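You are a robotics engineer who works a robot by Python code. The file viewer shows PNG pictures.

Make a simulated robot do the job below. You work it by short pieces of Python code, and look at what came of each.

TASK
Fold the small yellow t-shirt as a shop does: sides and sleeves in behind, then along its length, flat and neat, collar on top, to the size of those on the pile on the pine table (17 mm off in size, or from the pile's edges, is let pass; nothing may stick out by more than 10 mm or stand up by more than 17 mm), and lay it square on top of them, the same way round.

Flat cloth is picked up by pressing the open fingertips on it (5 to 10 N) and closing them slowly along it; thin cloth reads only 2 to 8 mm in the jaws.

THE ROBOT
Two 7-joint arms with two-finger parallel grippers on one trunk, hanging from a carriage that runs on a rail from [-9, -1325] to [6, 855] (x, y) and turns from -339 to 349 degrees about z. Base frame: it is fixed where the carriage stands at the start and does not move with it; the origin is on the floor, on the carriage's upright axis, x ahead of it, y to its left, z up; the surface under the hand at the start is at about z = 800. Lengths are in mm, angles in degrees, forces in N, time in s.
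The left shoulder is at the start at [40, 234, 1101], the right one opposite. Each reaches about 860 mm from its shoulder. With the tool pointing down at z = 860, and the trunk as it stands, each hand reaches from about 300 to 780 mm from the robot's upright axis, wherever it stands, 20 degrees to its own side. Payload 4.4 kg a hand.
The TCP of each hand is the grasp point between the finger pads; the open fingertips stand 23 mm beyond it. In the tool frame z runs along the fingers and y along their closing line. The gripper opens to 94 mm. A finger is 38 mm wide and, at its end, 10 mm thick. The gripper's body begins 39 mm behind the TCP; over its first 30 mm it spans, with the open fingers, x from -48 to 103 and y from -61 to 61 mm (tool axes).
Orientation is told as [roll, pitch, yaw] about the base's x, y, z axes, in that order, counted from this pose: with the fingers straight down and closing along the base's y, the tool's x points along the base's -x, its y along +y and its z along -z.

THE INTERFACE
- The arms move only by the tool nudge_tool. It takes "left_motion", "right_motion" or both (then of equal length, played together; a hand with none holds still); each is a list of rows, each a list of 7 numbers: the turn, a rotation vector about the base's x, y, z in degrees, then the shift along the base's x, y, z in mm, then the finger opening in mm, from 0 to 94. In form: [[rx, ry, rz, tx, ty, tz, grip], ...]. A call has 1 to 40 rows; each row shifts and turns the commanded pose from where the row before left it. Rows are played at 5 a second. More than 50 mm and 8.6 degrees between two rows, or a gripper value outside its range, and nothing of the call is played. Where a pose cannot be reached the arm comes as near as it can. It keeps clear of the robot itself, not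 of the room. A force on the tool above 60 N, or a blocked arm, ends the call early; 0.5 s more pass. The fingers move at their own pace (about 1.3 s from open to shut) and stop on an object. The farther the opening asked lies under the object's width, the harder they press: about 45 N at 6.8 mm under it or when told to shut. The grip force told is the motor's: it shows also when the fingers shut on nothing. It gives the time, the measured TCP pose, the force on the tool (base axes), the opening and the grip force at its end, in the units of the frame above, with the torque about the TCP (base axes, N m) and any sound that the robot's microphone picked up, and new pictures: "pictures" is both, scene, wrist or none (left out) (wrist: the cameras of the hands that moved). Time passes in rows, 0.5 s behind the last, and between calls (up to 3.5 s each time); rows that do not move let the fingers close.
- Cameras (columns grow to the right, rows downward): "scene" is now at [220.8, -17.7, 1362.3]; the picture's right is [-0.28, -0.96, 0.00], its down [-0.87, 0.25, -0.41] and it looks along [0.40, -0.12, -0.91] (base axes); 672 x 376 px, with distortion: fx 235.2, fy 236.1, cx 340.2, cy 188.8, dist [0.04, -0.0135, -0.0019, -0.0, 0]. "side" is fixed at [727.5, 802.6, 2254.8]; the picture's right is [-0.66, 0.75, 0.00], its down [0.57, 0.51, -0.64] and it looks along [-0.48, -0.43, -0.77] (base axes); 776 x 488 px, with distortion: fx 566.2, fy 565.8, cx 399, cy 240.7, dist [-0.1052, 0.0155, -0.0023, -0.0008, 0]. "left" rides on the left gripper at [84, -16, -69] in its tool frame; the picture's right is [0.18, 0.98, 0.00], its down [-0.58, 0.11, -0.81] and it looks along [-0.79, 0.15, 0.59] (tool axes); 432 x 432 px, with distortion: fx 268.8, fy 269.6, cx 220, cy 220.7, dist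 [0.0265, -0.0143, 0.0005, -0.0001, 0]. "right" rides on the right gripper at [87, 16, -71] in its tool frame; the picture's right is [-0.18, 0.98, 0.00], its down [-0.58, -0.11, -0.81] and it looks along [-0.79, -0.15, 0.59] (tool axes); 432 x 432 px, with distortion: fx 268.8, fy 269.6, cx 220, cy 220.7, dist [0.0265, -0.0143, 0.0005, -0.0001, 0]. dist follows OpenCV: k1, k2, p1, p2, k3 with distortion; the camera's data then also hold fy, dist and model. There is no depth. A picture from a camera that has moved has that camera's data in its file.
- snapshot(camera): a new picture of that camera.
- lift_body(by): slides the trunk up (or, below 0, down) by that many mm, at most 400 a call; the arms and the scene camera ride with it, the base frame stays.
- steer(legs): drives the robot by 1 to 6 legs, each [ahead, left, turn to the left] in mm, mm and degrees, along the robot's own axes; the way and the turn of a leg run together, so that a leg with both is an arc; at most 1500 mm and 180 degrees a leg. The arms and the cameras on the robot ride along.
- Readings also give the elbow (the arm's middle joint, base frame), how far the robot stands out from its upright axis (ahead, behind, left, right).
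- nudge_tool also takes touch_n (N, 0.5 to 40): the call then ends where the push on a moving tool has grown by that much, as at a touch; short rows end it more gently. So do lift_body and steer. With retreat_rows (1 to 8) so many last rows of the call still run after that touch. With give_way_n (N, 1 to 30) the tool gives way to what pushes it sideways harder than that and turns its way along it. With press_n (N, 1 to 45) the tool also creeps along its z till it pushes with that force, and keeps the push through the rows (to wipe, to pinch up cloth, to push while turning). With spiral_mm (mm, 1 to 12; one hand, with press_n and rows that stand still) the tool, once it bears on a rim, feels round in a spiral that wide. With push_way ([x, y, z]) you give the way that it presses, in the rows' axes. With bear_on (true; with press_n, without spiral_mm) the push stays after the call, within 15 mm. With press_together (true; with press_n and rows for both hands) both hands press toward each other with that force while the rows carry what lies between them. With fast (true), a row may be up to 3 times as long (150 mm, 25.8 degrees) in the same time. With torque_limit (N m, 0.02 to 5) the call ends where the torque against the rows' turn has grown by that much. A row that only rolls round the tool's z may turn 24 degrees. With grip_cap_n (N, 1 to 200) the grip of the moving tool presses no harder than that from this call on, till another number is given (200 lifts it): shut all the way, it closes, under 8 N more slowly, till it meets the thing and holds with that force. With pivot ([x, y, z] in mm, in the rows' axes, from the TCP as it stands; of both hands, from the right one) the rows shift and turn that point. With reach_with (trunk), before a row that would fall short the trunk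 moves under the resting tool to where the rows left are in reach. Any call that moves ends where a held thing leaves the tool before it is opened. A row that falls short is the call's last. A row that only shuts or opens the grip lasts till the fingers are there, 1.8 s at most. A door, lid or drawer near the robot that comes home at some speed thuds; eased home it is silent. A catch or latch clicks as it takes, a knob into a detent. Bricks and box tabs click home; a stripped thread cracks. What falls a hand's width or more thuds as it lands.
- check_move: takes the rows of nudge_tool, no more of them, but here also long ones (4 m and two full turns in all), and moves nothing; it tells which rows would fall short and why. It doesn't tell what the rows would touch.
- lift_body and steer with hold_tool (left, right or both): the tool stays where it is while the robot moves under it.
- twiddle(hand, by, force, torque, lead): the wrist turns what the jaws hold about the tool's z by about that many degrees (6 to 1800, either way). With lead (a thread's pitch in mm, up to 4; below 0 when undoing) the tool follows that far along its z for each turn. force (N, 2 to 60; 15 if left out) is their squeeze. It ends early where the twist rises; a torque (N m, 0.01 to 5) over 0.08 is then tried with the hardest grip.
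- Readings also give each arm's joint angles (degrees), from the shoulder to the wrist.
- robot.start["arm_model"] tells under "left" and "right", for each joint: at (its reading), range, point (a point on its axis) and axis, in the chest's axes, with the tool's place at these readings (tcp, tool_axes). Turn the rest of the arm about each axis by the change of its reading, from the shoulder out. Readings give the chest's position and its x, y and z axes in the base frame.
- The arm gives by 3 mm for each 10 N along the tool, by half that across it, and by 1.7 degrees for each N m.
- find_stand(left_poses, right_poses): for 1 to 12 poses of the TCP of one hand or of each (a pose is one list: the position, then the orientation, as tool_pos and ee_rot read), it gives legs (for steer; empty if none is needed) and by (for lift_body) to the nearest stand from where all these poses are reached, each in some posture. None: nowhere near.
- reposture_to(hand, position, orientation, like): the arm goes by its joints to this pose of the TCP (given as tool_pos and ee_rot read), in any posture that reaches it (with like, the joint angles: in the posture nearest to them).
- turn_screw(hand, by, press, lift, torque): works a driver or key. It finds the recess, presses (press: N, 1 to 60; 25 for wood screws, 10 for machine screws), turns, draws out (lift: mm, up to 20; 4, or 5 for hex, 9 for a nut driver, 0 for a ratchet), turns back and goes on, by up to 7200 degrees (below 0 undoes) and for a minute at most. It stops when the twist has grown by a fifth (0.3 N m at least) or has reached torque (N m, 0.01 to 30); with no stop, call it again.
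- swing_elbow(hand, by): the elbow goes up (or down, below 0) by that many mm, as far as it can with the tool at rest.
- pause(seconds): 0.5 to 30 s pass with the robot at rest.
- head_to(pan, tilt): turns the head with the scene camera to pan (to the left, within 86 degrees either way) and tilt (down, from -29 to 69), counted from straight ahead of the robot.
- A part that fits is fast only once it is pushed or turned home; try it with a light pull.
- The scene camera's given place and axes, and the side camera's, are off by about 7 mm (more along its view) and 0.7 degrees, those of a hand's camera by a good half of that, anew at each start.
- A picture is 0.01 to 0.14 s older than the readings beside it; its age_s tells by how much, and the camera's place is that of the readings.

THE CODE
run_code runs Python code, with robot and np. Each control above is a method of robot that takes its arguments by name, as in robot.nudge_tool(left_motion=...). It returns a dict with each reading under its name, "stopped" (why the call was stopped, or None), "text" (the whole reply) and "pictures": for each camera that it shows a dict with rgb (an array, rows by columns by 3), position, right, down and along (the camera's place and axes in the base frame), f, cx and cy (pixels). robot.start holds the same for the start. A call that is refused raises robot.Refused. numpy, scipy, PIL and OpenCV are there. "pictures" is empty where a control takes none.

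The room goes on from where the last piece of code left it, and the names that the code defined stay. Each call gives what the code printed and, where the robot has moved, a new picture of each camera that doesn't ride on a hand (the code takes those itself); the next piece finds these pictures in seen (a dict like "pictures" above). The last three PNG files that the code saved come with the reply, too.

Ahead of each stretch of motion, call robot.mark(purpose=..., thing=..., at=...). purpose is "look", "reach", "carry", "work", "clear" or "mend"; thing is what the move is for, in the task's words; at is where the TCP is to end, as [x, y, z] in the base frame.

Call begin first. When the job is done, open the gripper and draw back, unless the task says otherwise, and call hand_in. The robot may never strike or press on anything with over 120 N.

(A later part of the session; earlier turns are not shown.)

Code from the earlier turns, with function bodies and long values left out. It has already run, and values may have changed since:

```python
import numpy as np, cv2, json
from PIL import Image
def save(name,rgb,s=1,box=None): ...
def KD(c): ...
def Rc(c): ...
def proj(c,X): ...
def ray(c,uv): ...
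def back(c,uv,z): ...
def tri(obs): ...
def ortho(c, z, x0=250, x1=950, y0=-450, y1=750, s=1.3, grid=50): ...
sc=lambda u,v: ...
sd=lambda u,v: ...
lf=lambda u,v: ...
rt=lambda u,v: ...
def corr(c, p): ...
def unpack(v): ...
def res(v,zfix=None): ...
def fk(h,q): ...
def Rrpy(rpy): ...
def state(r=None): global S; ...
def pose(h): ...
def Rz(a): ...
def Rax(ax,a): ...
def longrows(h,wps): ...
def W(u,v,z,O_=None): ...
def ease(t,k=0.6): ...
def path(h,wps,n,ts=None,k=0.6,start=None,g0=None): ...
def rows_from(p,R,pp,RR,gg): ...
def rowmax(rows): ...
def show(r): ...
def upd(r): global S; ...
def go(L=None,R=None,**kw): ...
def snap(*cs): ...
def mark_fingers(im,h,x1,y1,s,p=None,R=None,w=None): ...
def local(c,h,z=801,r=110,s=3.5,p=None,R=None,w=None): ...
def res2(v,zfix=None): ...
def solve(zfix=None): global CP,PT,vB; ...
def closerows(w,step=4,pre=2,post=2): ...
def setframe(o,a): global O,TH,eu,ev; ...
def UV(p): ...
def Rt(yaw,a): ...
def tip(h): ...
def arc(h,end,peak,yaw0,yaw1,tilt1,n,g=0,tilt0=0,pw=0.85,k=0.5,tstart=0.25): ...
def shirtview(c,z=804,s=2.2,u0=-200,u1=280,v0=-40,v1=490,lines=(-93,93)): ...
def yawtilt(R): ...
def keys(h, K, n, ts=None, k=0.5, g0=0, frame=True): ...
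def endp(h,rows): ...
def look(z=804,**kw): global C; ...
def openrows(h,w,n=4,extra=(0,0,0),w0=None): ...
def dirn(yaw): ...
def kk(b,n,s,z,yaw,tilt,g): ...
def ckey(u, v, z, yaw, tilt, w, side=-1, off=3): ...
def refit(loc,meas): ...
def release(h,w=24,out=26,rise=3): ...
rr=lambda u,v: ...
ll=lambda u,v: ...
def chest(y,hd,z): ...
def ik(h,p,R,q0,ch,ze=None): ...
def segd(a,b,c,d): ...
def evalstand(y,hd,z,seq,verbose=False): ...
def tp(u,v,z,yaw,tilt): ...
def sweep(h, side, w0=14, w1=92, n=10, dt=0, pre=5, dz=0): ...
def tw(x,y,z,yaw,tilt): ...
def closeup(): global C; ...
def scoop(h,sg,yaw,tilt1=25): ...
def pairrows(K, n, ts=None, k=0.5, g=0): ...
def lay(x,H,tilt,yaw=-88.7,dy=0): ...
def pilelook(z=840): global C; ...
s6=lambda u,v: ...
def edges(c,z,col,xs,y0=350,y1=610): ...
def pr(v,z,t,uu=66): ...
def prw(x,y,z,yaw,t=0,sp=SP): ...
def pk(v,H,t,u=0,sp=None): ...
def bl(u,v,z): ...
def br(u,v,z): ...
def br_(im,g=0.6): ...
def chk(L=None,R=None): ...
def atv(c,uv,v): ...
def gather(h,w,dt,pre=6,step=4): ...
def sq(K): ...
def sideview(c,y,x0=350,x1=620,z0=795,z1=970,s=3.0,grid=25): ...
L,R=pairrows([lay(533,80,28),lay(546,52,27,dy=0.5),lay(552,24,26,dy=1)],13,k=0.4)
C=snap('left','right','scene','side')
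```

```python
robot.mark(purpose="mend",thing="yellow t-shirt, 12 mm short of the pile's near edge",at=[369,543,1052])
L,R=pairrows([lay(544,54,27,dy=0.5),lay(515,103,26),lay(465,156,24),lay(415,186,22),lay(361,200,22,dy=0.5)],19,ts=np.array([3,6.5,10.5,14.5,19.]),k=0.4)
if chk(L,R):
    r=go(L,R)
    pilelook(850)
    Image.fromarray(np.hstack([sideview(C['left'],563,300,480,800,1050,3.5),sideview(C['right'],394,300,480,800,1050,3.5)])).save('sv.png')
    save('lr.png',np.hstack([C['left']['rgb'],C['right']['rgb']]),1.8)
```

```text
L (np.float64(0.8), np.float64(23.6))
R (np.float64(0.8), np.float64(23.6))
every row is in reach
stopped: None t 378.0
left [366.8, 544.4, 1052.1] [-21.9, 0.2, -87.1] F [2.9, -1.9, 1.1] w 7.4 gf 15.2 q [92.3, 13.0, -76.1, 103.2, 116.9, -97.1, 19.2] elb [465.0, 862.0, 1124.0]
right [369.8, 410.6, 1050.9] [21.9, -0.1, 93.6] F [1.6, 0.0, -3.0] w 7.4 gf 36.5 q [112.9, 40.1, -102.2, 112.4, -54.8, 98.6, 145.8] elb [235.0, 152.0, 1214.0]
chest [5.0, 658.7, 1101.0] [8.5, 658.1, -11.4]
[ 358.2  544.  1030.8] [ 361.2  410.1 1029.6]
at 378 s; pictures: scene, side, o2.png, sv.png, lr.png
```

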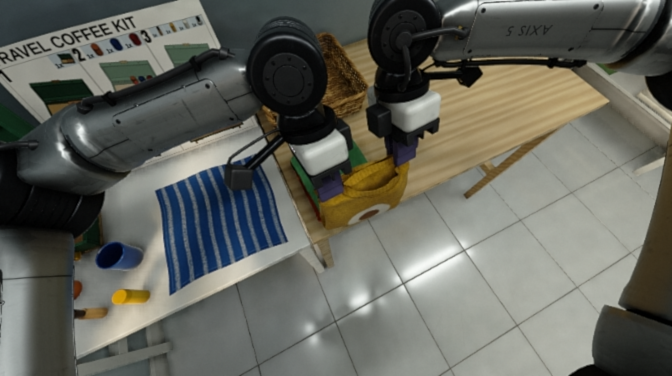

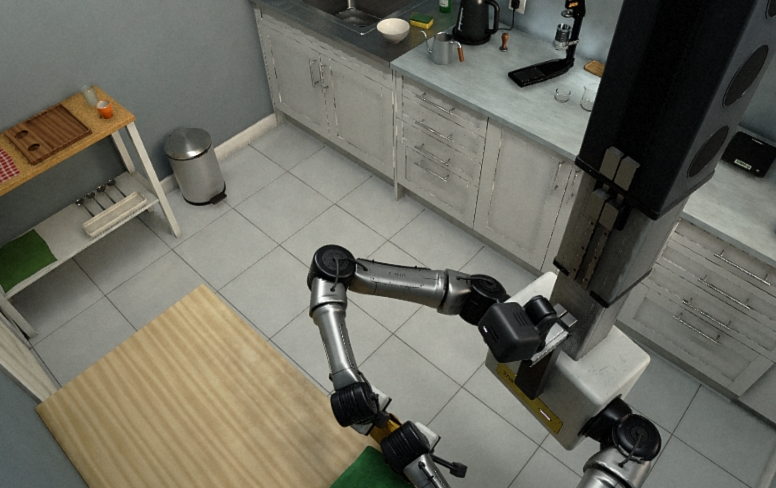

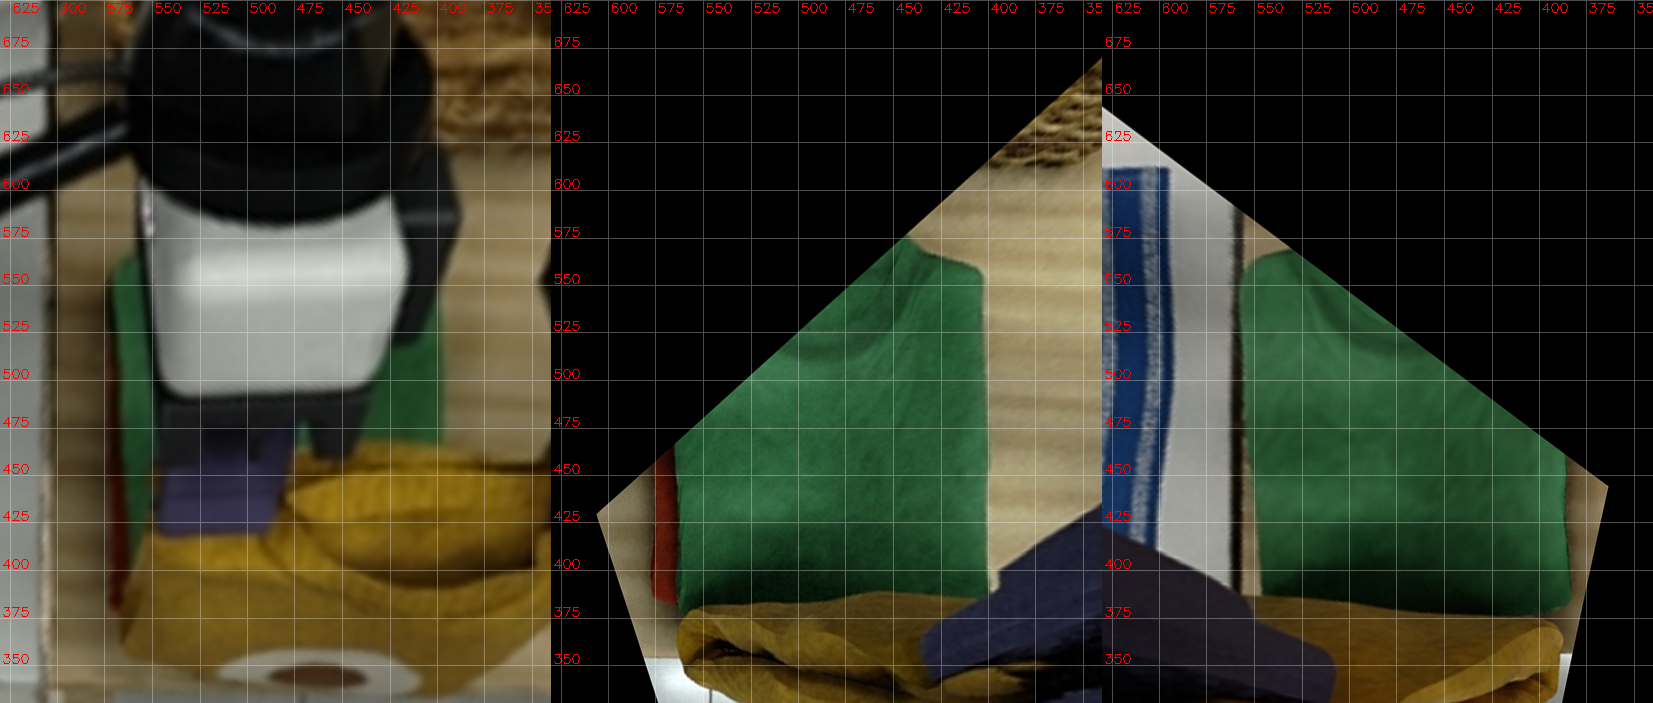

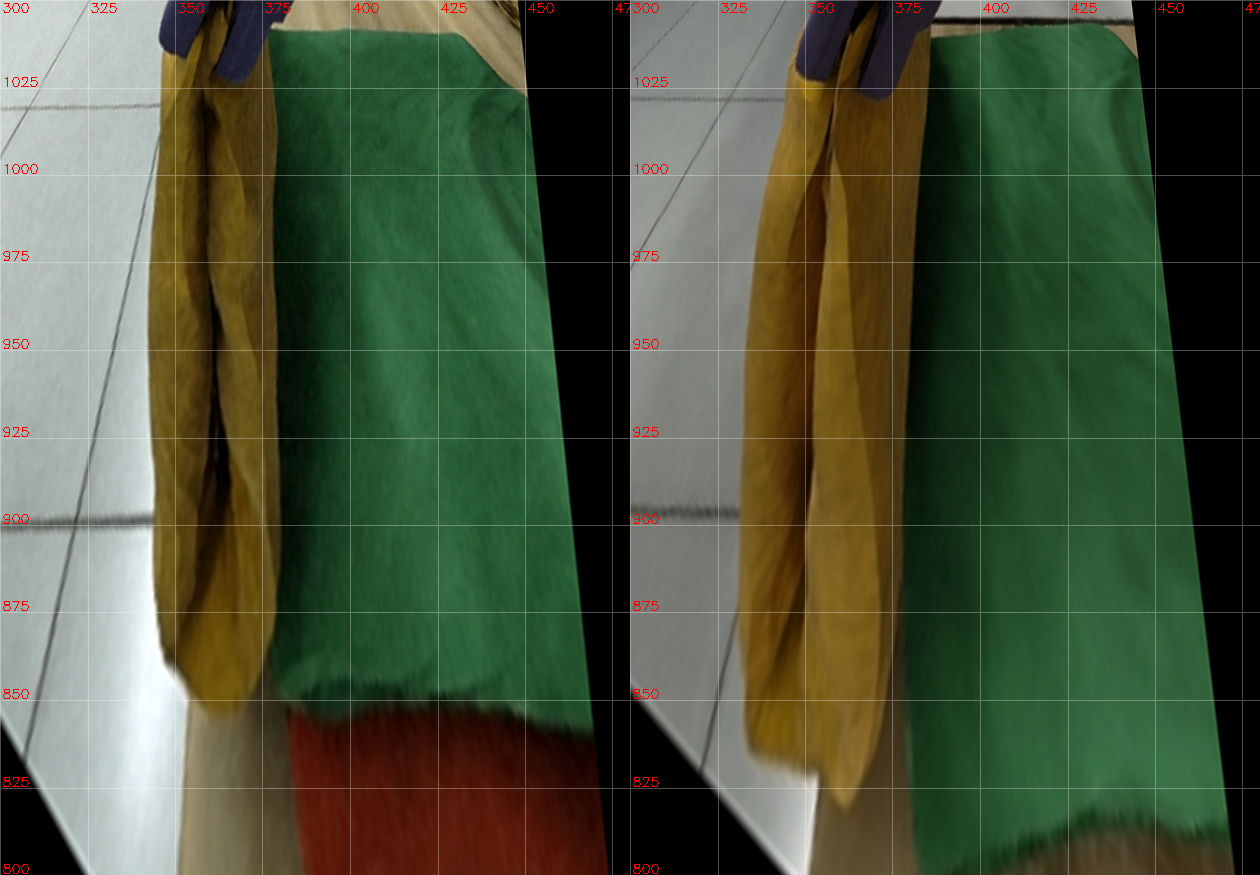

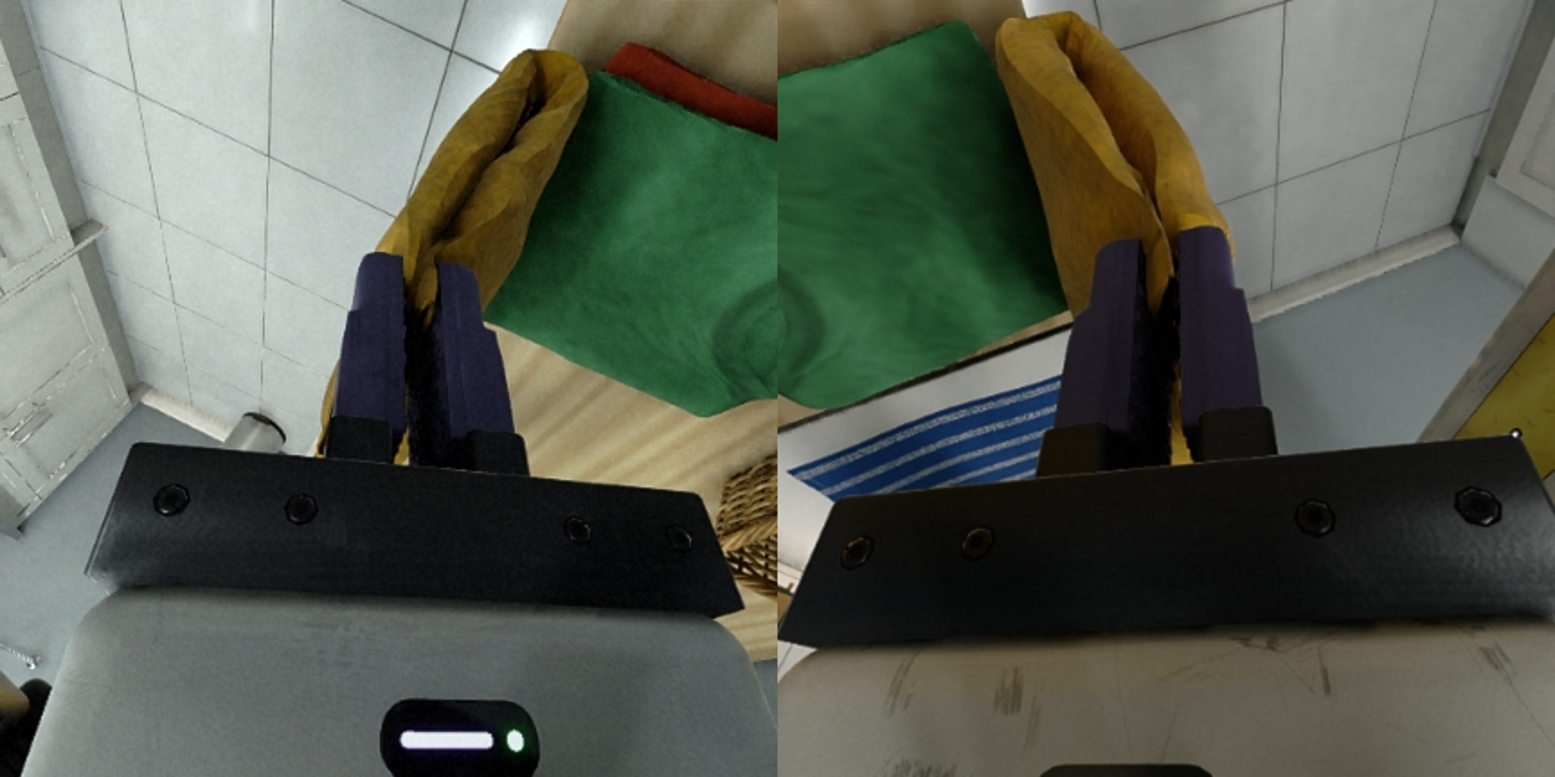

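```python
C=snap('left','right')
Image.fromarray(np.hstack([sideview(C['left'],563,300,480,800,1050,2.5),sideview(C['right'],394,300,480,800,1050,2.5)])).save('sv0.png')
robot.mark(purpose="carry",thing="folded yellow t-shirt onto the pile",at=[550,548,879])
L,R=pairrows([lay(372,191,22,dy=0.5),lay(376,181,22,dy=0.5),lay(394,176,22,dy=0.5),lay(422,168,22,dy=0.5),lay(456,151,23,dy=0.5),lay(485,126,25,dy=0.5),lay(503,101,27,dy=0.5)],22,ts=np.array([3.5,6.5,9,12,15.5,19,22.]),k=0.3)
if chk(L,R):
    r=go(L,R)
    pilelook(850)
    save('o1.png',C['scene']['rgb'],6,(260,100,440,250))
    Image.fromarray(np.hstack([sideview(C['left'],563),sideview(C['right'],394)])).save('sv.png')
```

```text
L (np.float64(0.6), np.float64(12.9))
R (np.float64(0.6), np.float64(12.9))
every row is in reach
stopped: None t 384.7
left [510.9, 547.2, 953.3] [-26.4, 0.0, -87.1] F [1.0, -0.9, -0.2] w 7.4 gf 15.6 q [84.4, 11.8, -81.1, 75.3, 108.9, -101.2, -9.2] elb [463.0, 854.0, 1068.0]
right [515.5, 413.7, 953.1] [26.9, 0.5, 93.5] F [-0.5, -0.1, -0.5] w 7.4 gf 37.0 q [99.3, 22.8, -106.4, 76.2, -62.9, 101.8, 126.7] elb [322.0, 237.0, 1149.1]
chest [4.9, 658.6, 1099.7] [8.5, 658.1, -11.4]
[500.7 546.7 932.7] [505.1 412.9 932.6]
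at 385 s; pictures: scene, side, o2.png, o1.png, sv.png
```

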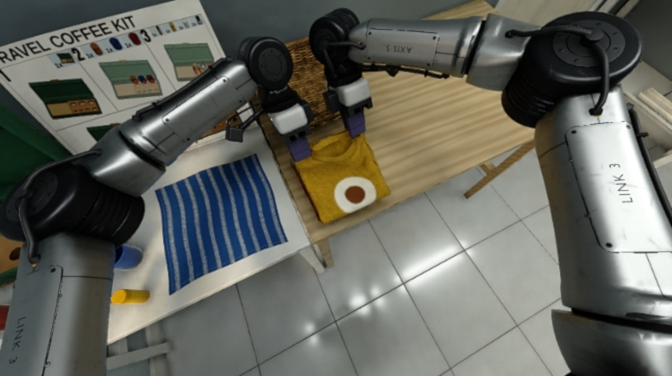

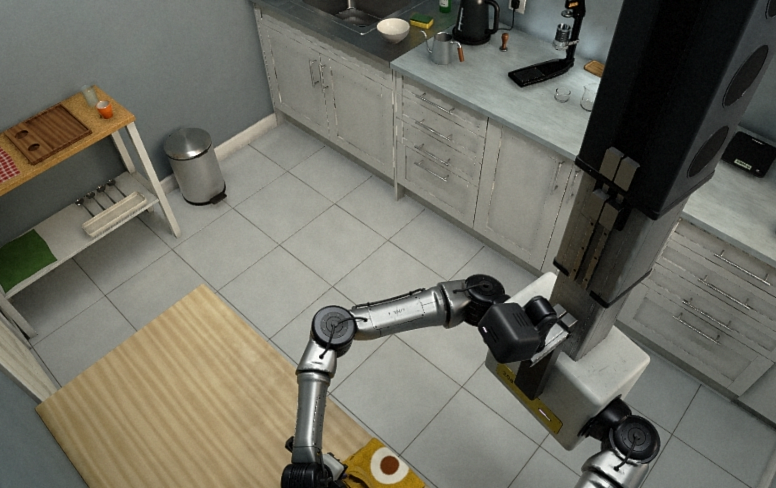

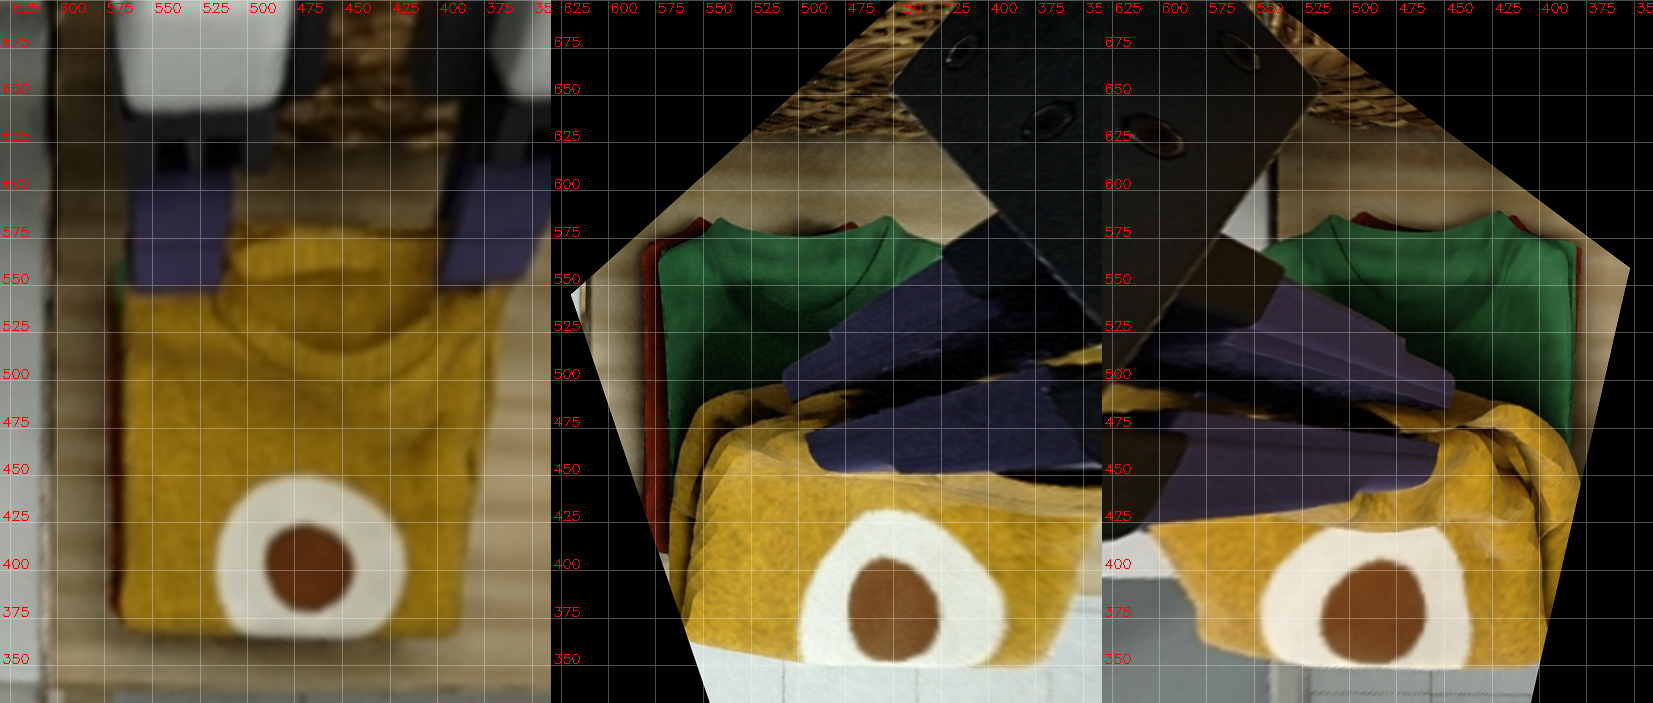

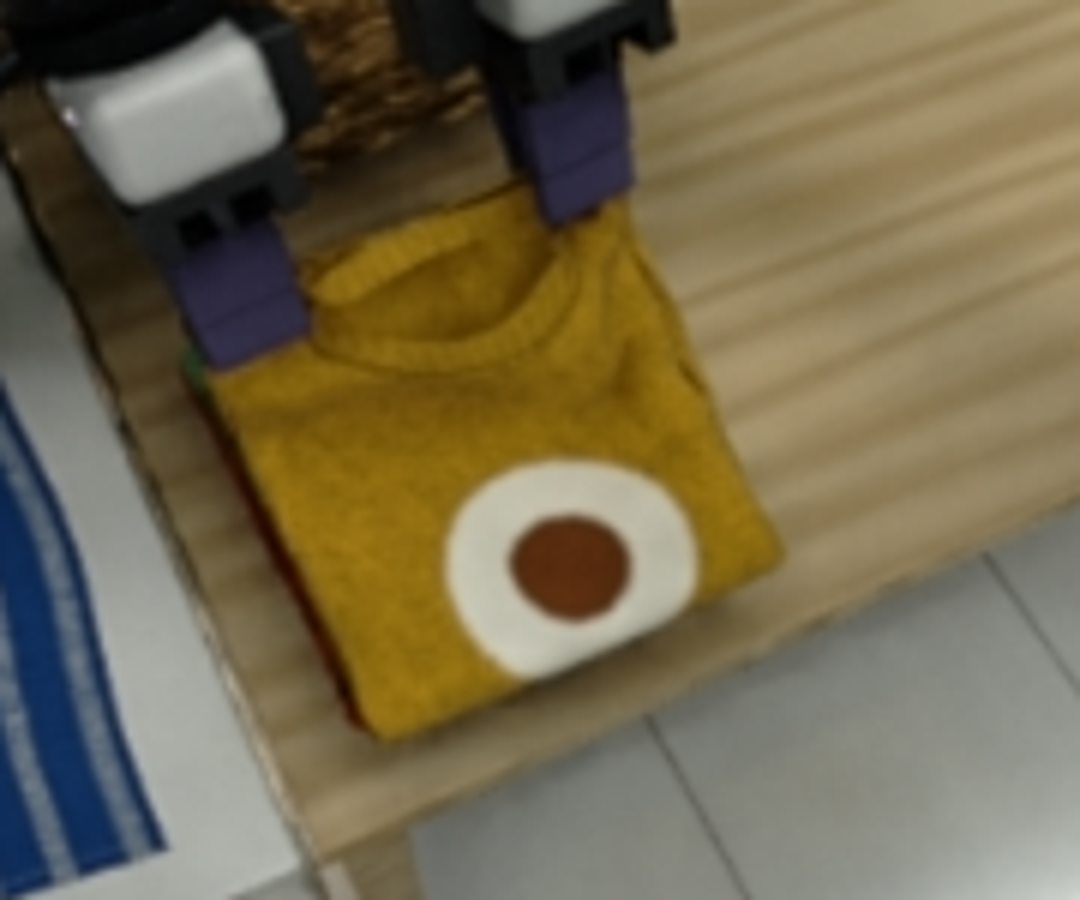

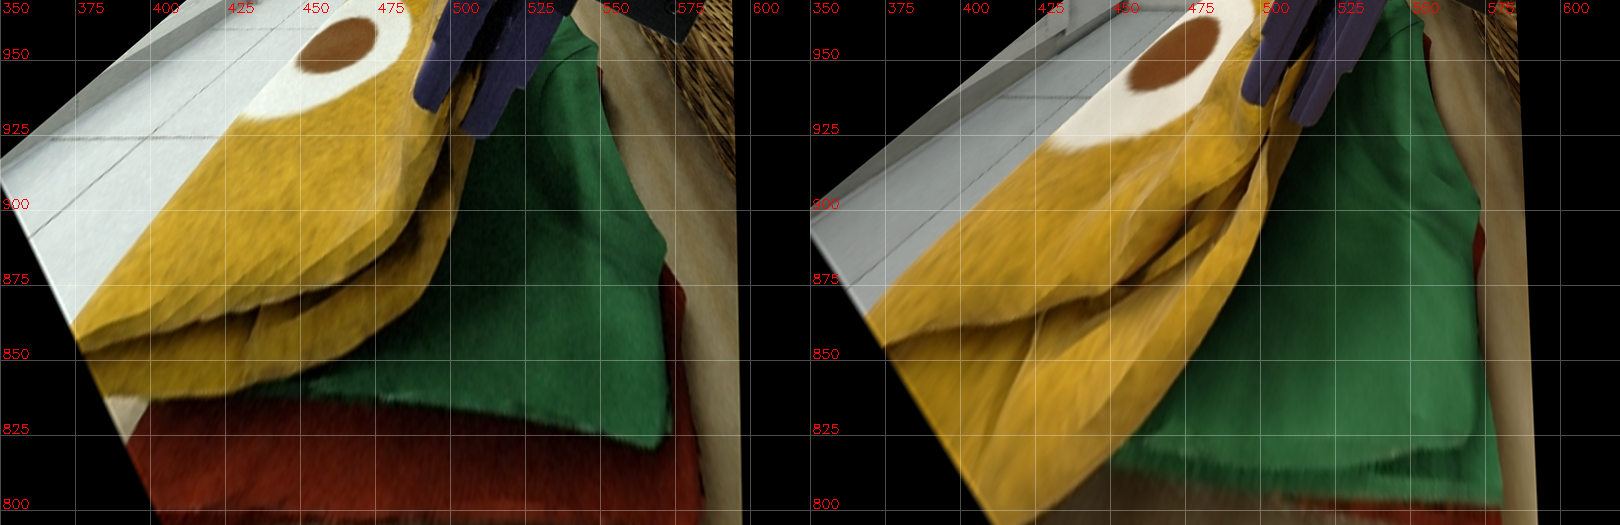

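```python
L,R=pairrows([lay(524,83,28,dy=1.5),lay(537,55,27,dy=2.5),lay(542,28,28,dy=2.5)],13,k=0.4)
if chk(L,R):
    r=go(L,R)
    C=snap('left','right','scene','side')
    Image.fromarray(np.hstack([ortho(C['scene'],858,340,620,350,610,3,25),ortho(C['side'],858,340,620,350,610,3,25)])).save('o2.png')
    save('lr.png',np.hstack([C['left']['rgb'],C['right']['rgb']]),1.8)
    Image.fromarray(np.hstack([sideview(C['left'],563),sideview(C['right'],394)])).save('sv.png')
    print(tip('left'),tip('right'))
```

```text
L (np.float64(0.6), np.float64(9.1))
R (np.float64(0.5), np.float64(9.1))
every row is in reach
stopped: None t 388.3
left [551.8, 550.2, 881.3] [-28.1, 0.1, -87.7] F [2.5, -2.0, 2.6] w 7.4 gf 15.8 q [79.7, 8.3, -84.2, 61.3, 104.9, -100.0, -21.8] elb [457.0, 831.0, 1037.0]
right [554.8, 416.8, 881.8] [28.2, -0.3, 92.9] F [1.7, 0.3, 1.5] w 7.4 gf 36.7 q [91.5, 15.5, -108.1, 60.3, -66.0, 100.1, 118.4] elb [346.0, 279.0, 1101.0]
chest [5.2, 658.7, 1100.9] [8.5, 658.1, -11.4]
[540.97403297 549.80062362 861.01111298] [543.93988171 416.35611911 861.53029846]
at 388 s; pictures: scene, side, o2.png, lr.png, sv.png
```

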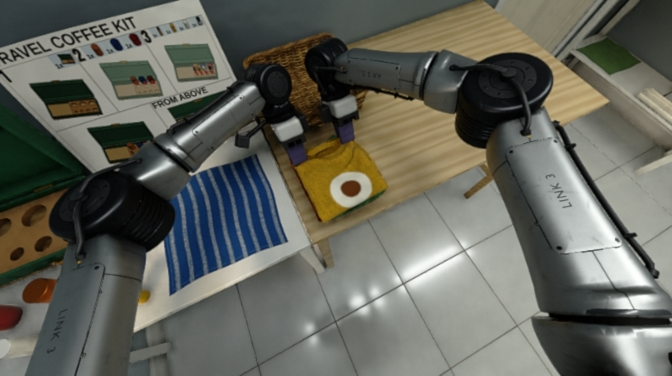

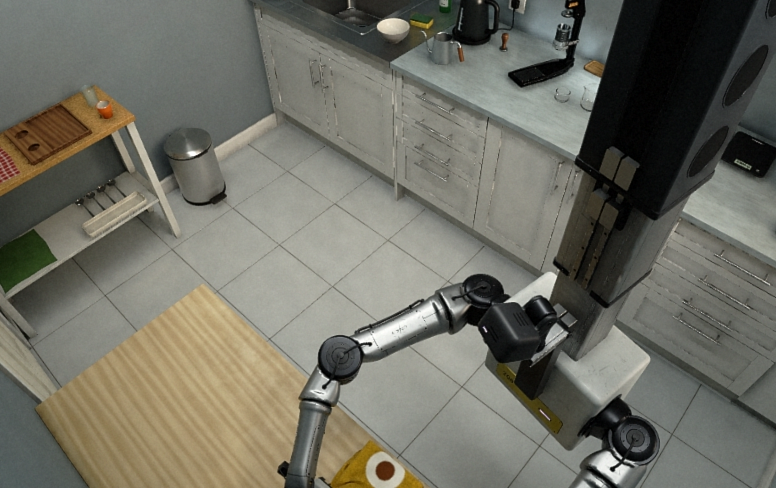

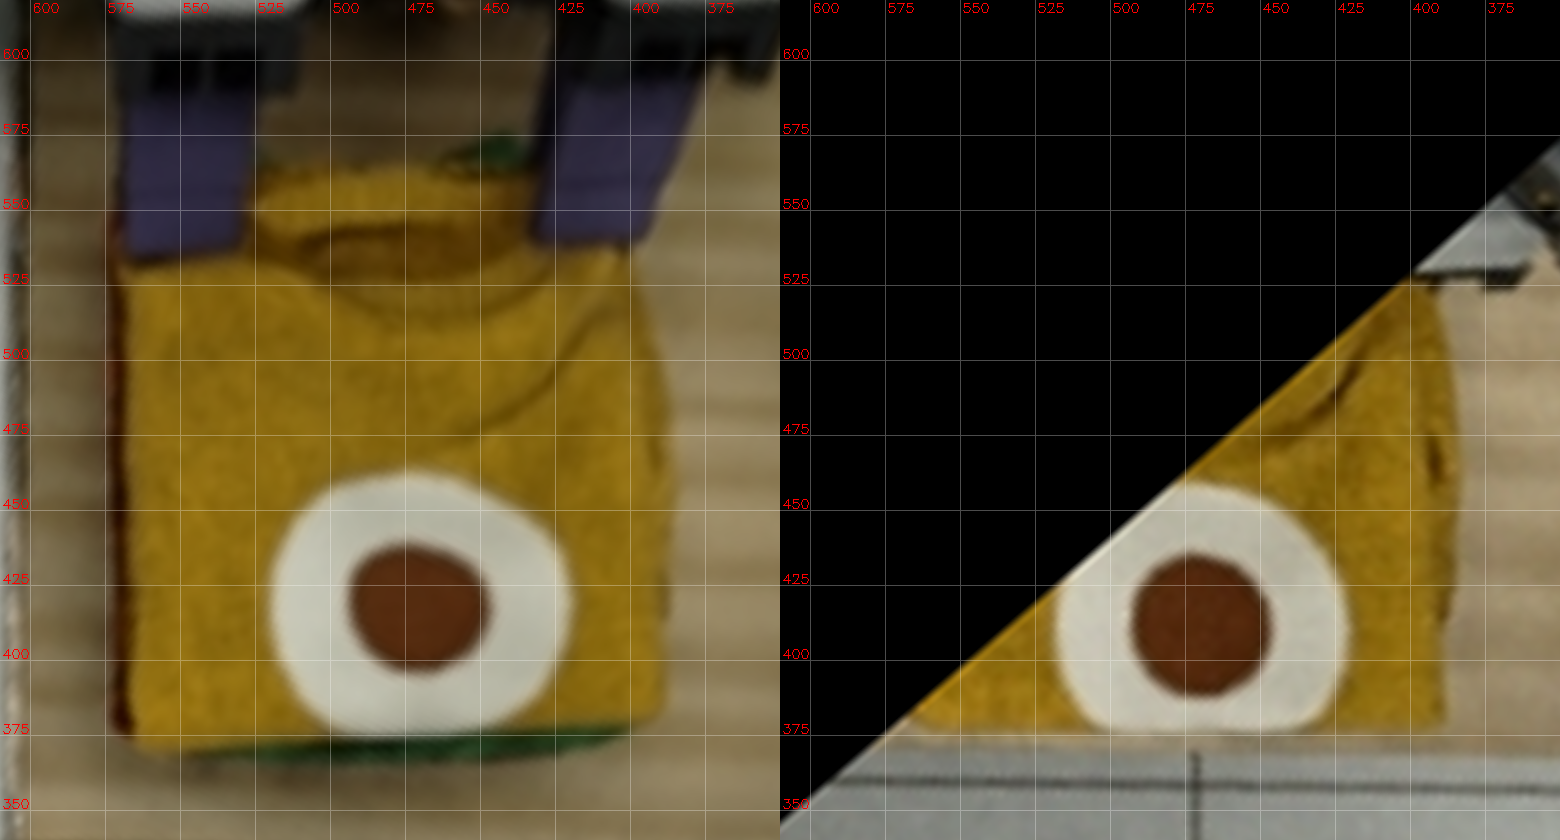

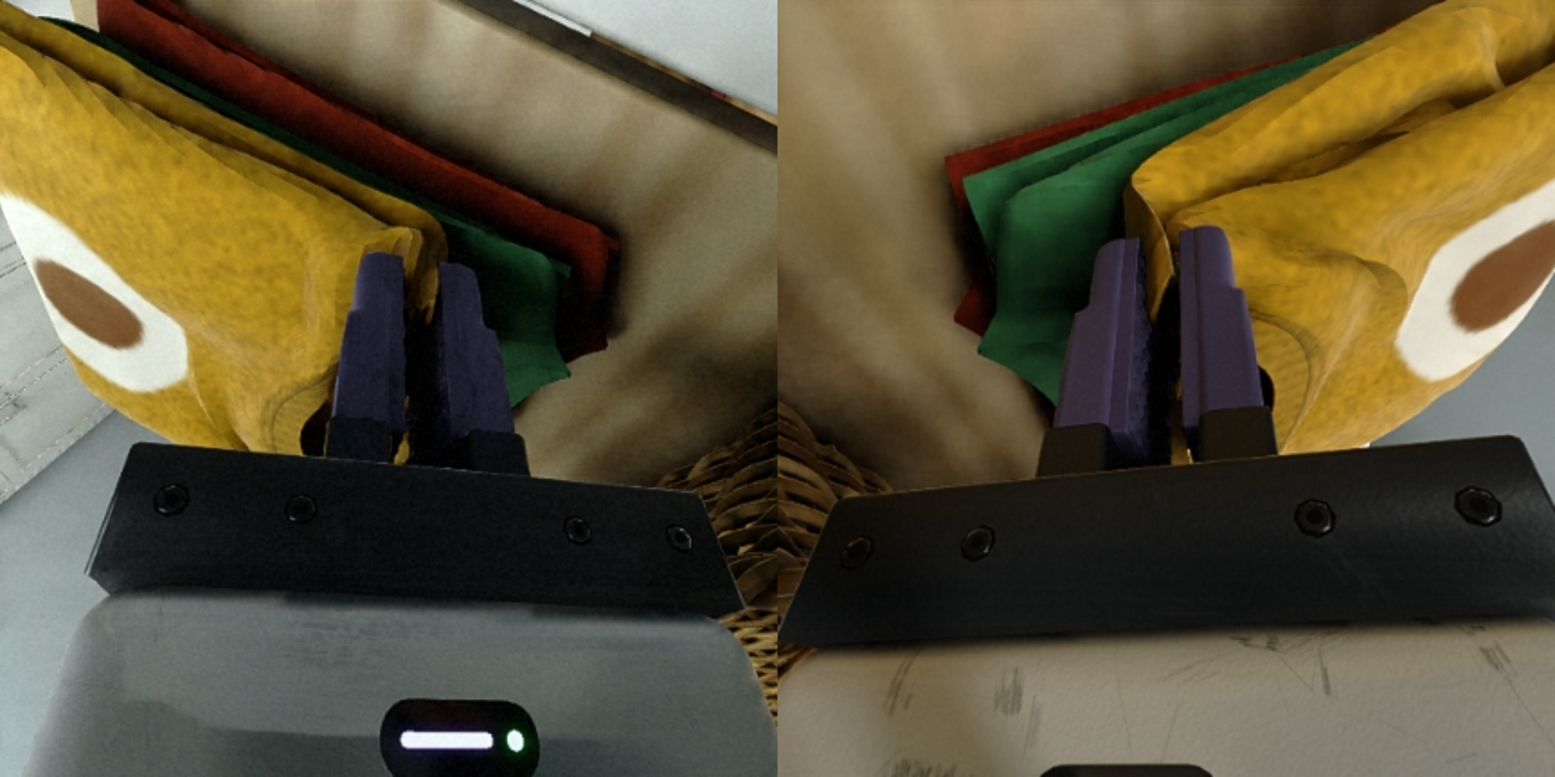

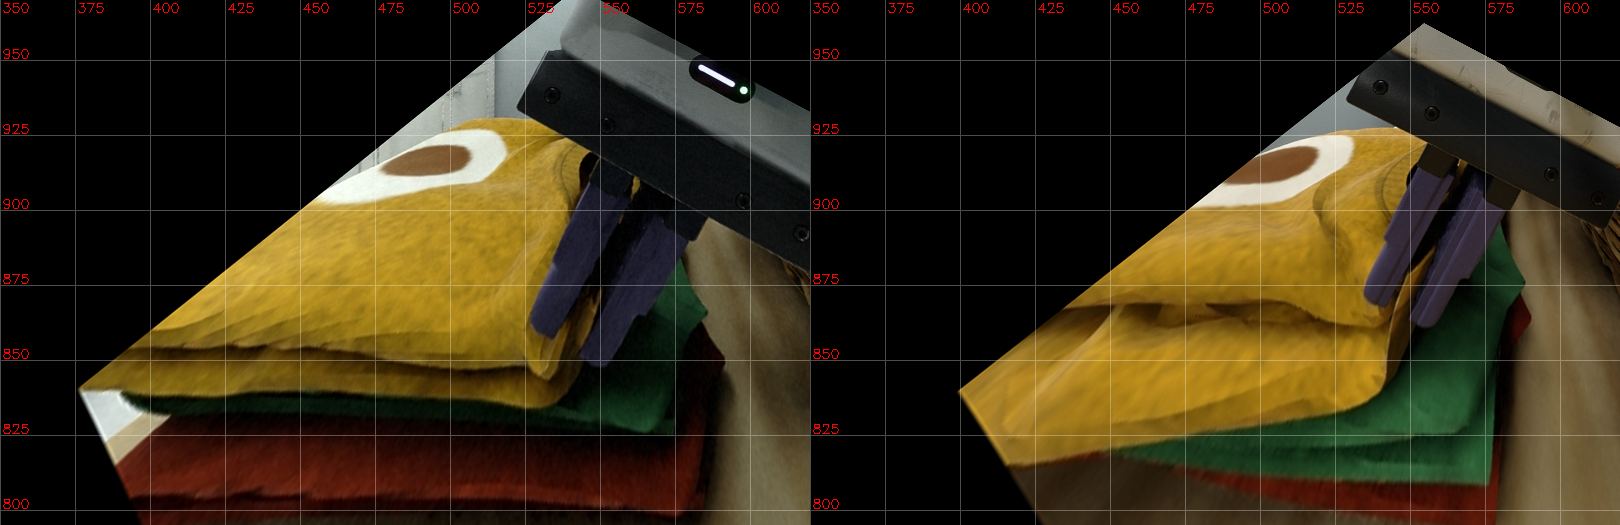

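```python
robot.mark(purpose="clear",thing="yellow t-shirt on the pile",at=[590,550,940])
def rel2(h,w=26):
    rows=openrows(h,w,4,extra=(0,0,3))
    for d in ((6,0,4),(9,0,6),(10,0,8),(7,0,12),(4,0,15),(2,0,10)):
        rows.append([0,0,0]+list(map(float,d))+[w])
    return rows
L,R=rel2('left'),rel2('right')
print(np.round(L,1))
if chk(L,R):
    r=go(L,R)
    C=snap('left','right','scene','side')
    Image.fromarray(np.hstack([ortho(C[c],852,340,630,350,610,2.1,25) for c in('scene','left','right')])).save('o2.png')
    save('lr.png',np.hstack([C['left']['rgb'],C['right']['rgb']]),1.8)
    save('o1.png',C['scene']['rgb'],6,(260,100,440,250))
    print(tip('left'),tip('right'))
```

```text
[[ 0.   0.   0.  -2.  -0.1  1.8 13. ]
 [ 0.   0.   0.  -2.  -0.1  1.8 16.7]
 [ 0.   0.   0.  -2.  -0.1  1.8 21.4]
 [ 0.   0.   0.  -2.  -0.1  1.8 26. ]
 [ 0.   0.   0.   6.   0.   4.  26. ]
 [ 0.   0.   0.   9.   0.   6.  26. ]
 [ 0.   0.   0.  10.   0.   8.  26. ]
 [ 0.   0.   0.   7.   0.  12.  26. ]
 [ 0.   0.   0.   4.   0.  15.  26. ]
 [ 0.   0.   0.   2.   0.  10.  26. ]]
L (np.float64(0.0), np.float64(15.5))
R (np.float64(0.0), np.float64(15.5))
every row is in reach
stopped: None t 390.8
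left [581.8, 549.6, 943.5] [-28.3, 0.0, -87.6] F [2.2, -0.6, 0.5] w 26.4 gf 0.1 q [84.8, 5.3, -81.2, 52.2, 106.2, -106.8, -25.5] elb [458.0, 811.0, 1072.0]
right [584.3, 416.3, 943.6] [28.1, -0.3, 92.9] F [1.4, -0.2, -3.5] w 25.7 gf 0.1 q [95.3, 10.9, -106.6, 49.6, -64.6, 107.4, 113.5] elb [356.0, 307.0, 1126.0]
chest [5.1, 658.6, 1100.8] [8.5, 658.1, -11.4]
[570.90553588 549.14338667 923.24902087] [573.47522569 415.85800885 923.3113602 ]
at 391 s; pictures: scene, side, o2.png, lr.png, o1.png
```

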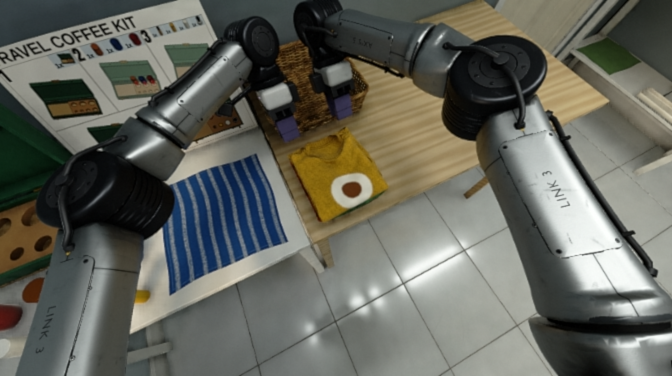

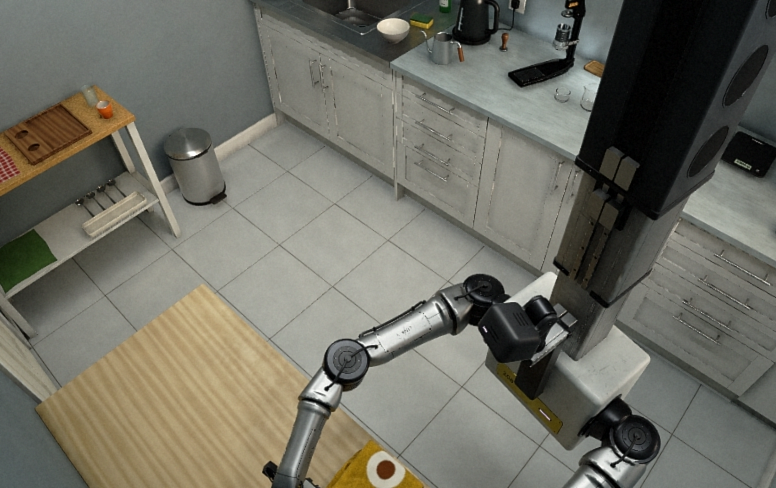

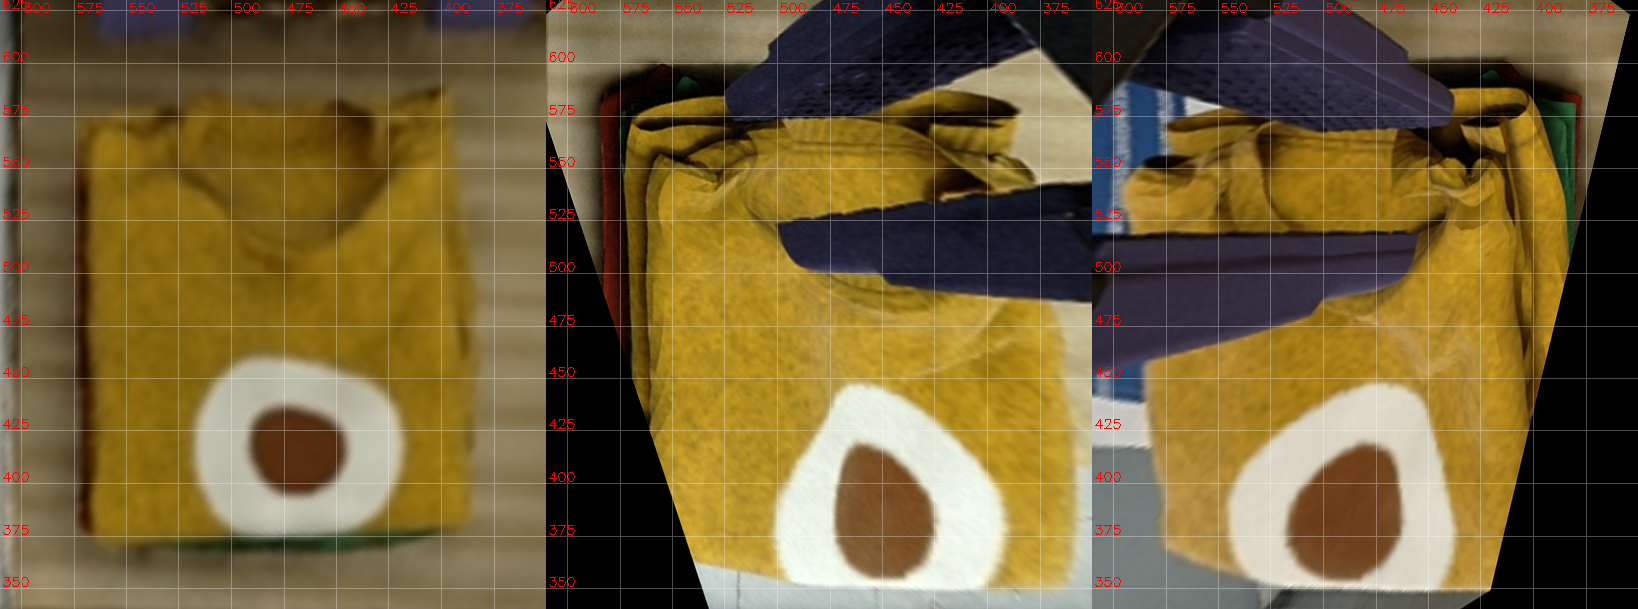

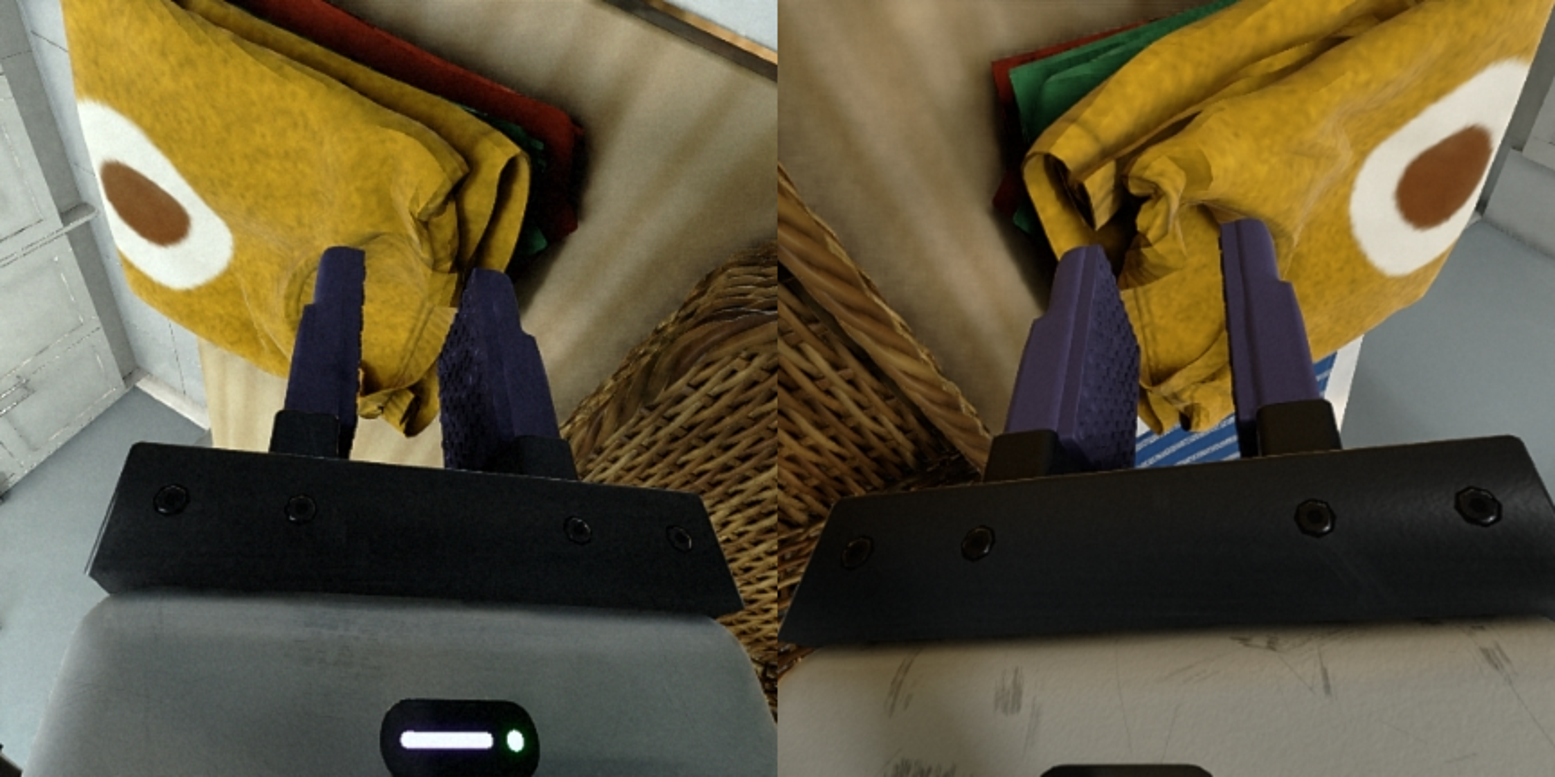

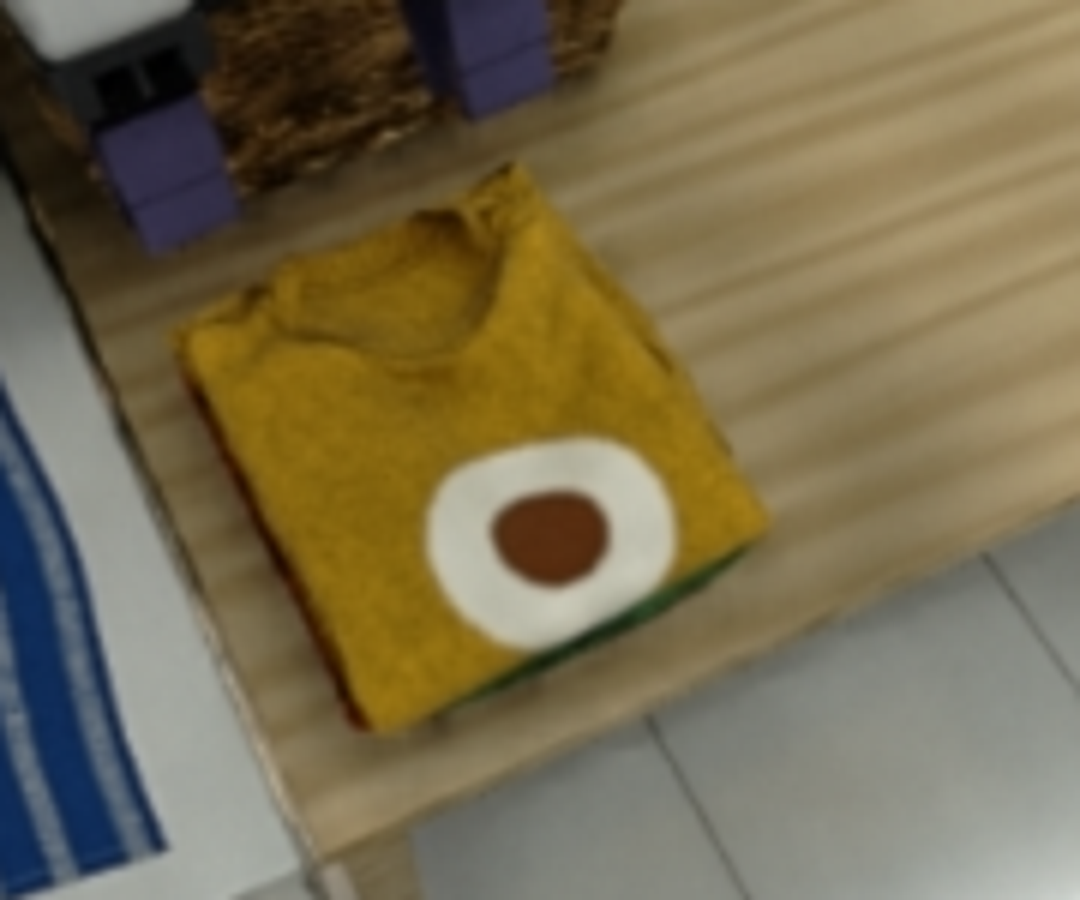

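```python
r=robot.pause(seconds=4); upd(r)
def look2(z=852):
    global C
    C=snap('left','right','scene','side')
    Image.fromarray(np.hstack([ortho(C[c],z,340,630,350,610,2.1,25) for c in('scene','left','right')])).save('o2.png')
    save('lr.png',np.hstack([C['left']['rgb'][0:260,0:350],C['right']['rgb'][0:260,82:432]]),2.4)
    save('o1.png',C['scene']['rgb'],6,(260,100,440,250))
    print(np.round(tip('left'),1),np.round(tip('right'),1))
look2()
```

```text
[570.7 549.3 922.7] [573.2 415.9 922.7]
at 395 s; pictures: scene, side, o2.png, lr.png, o1.png
```

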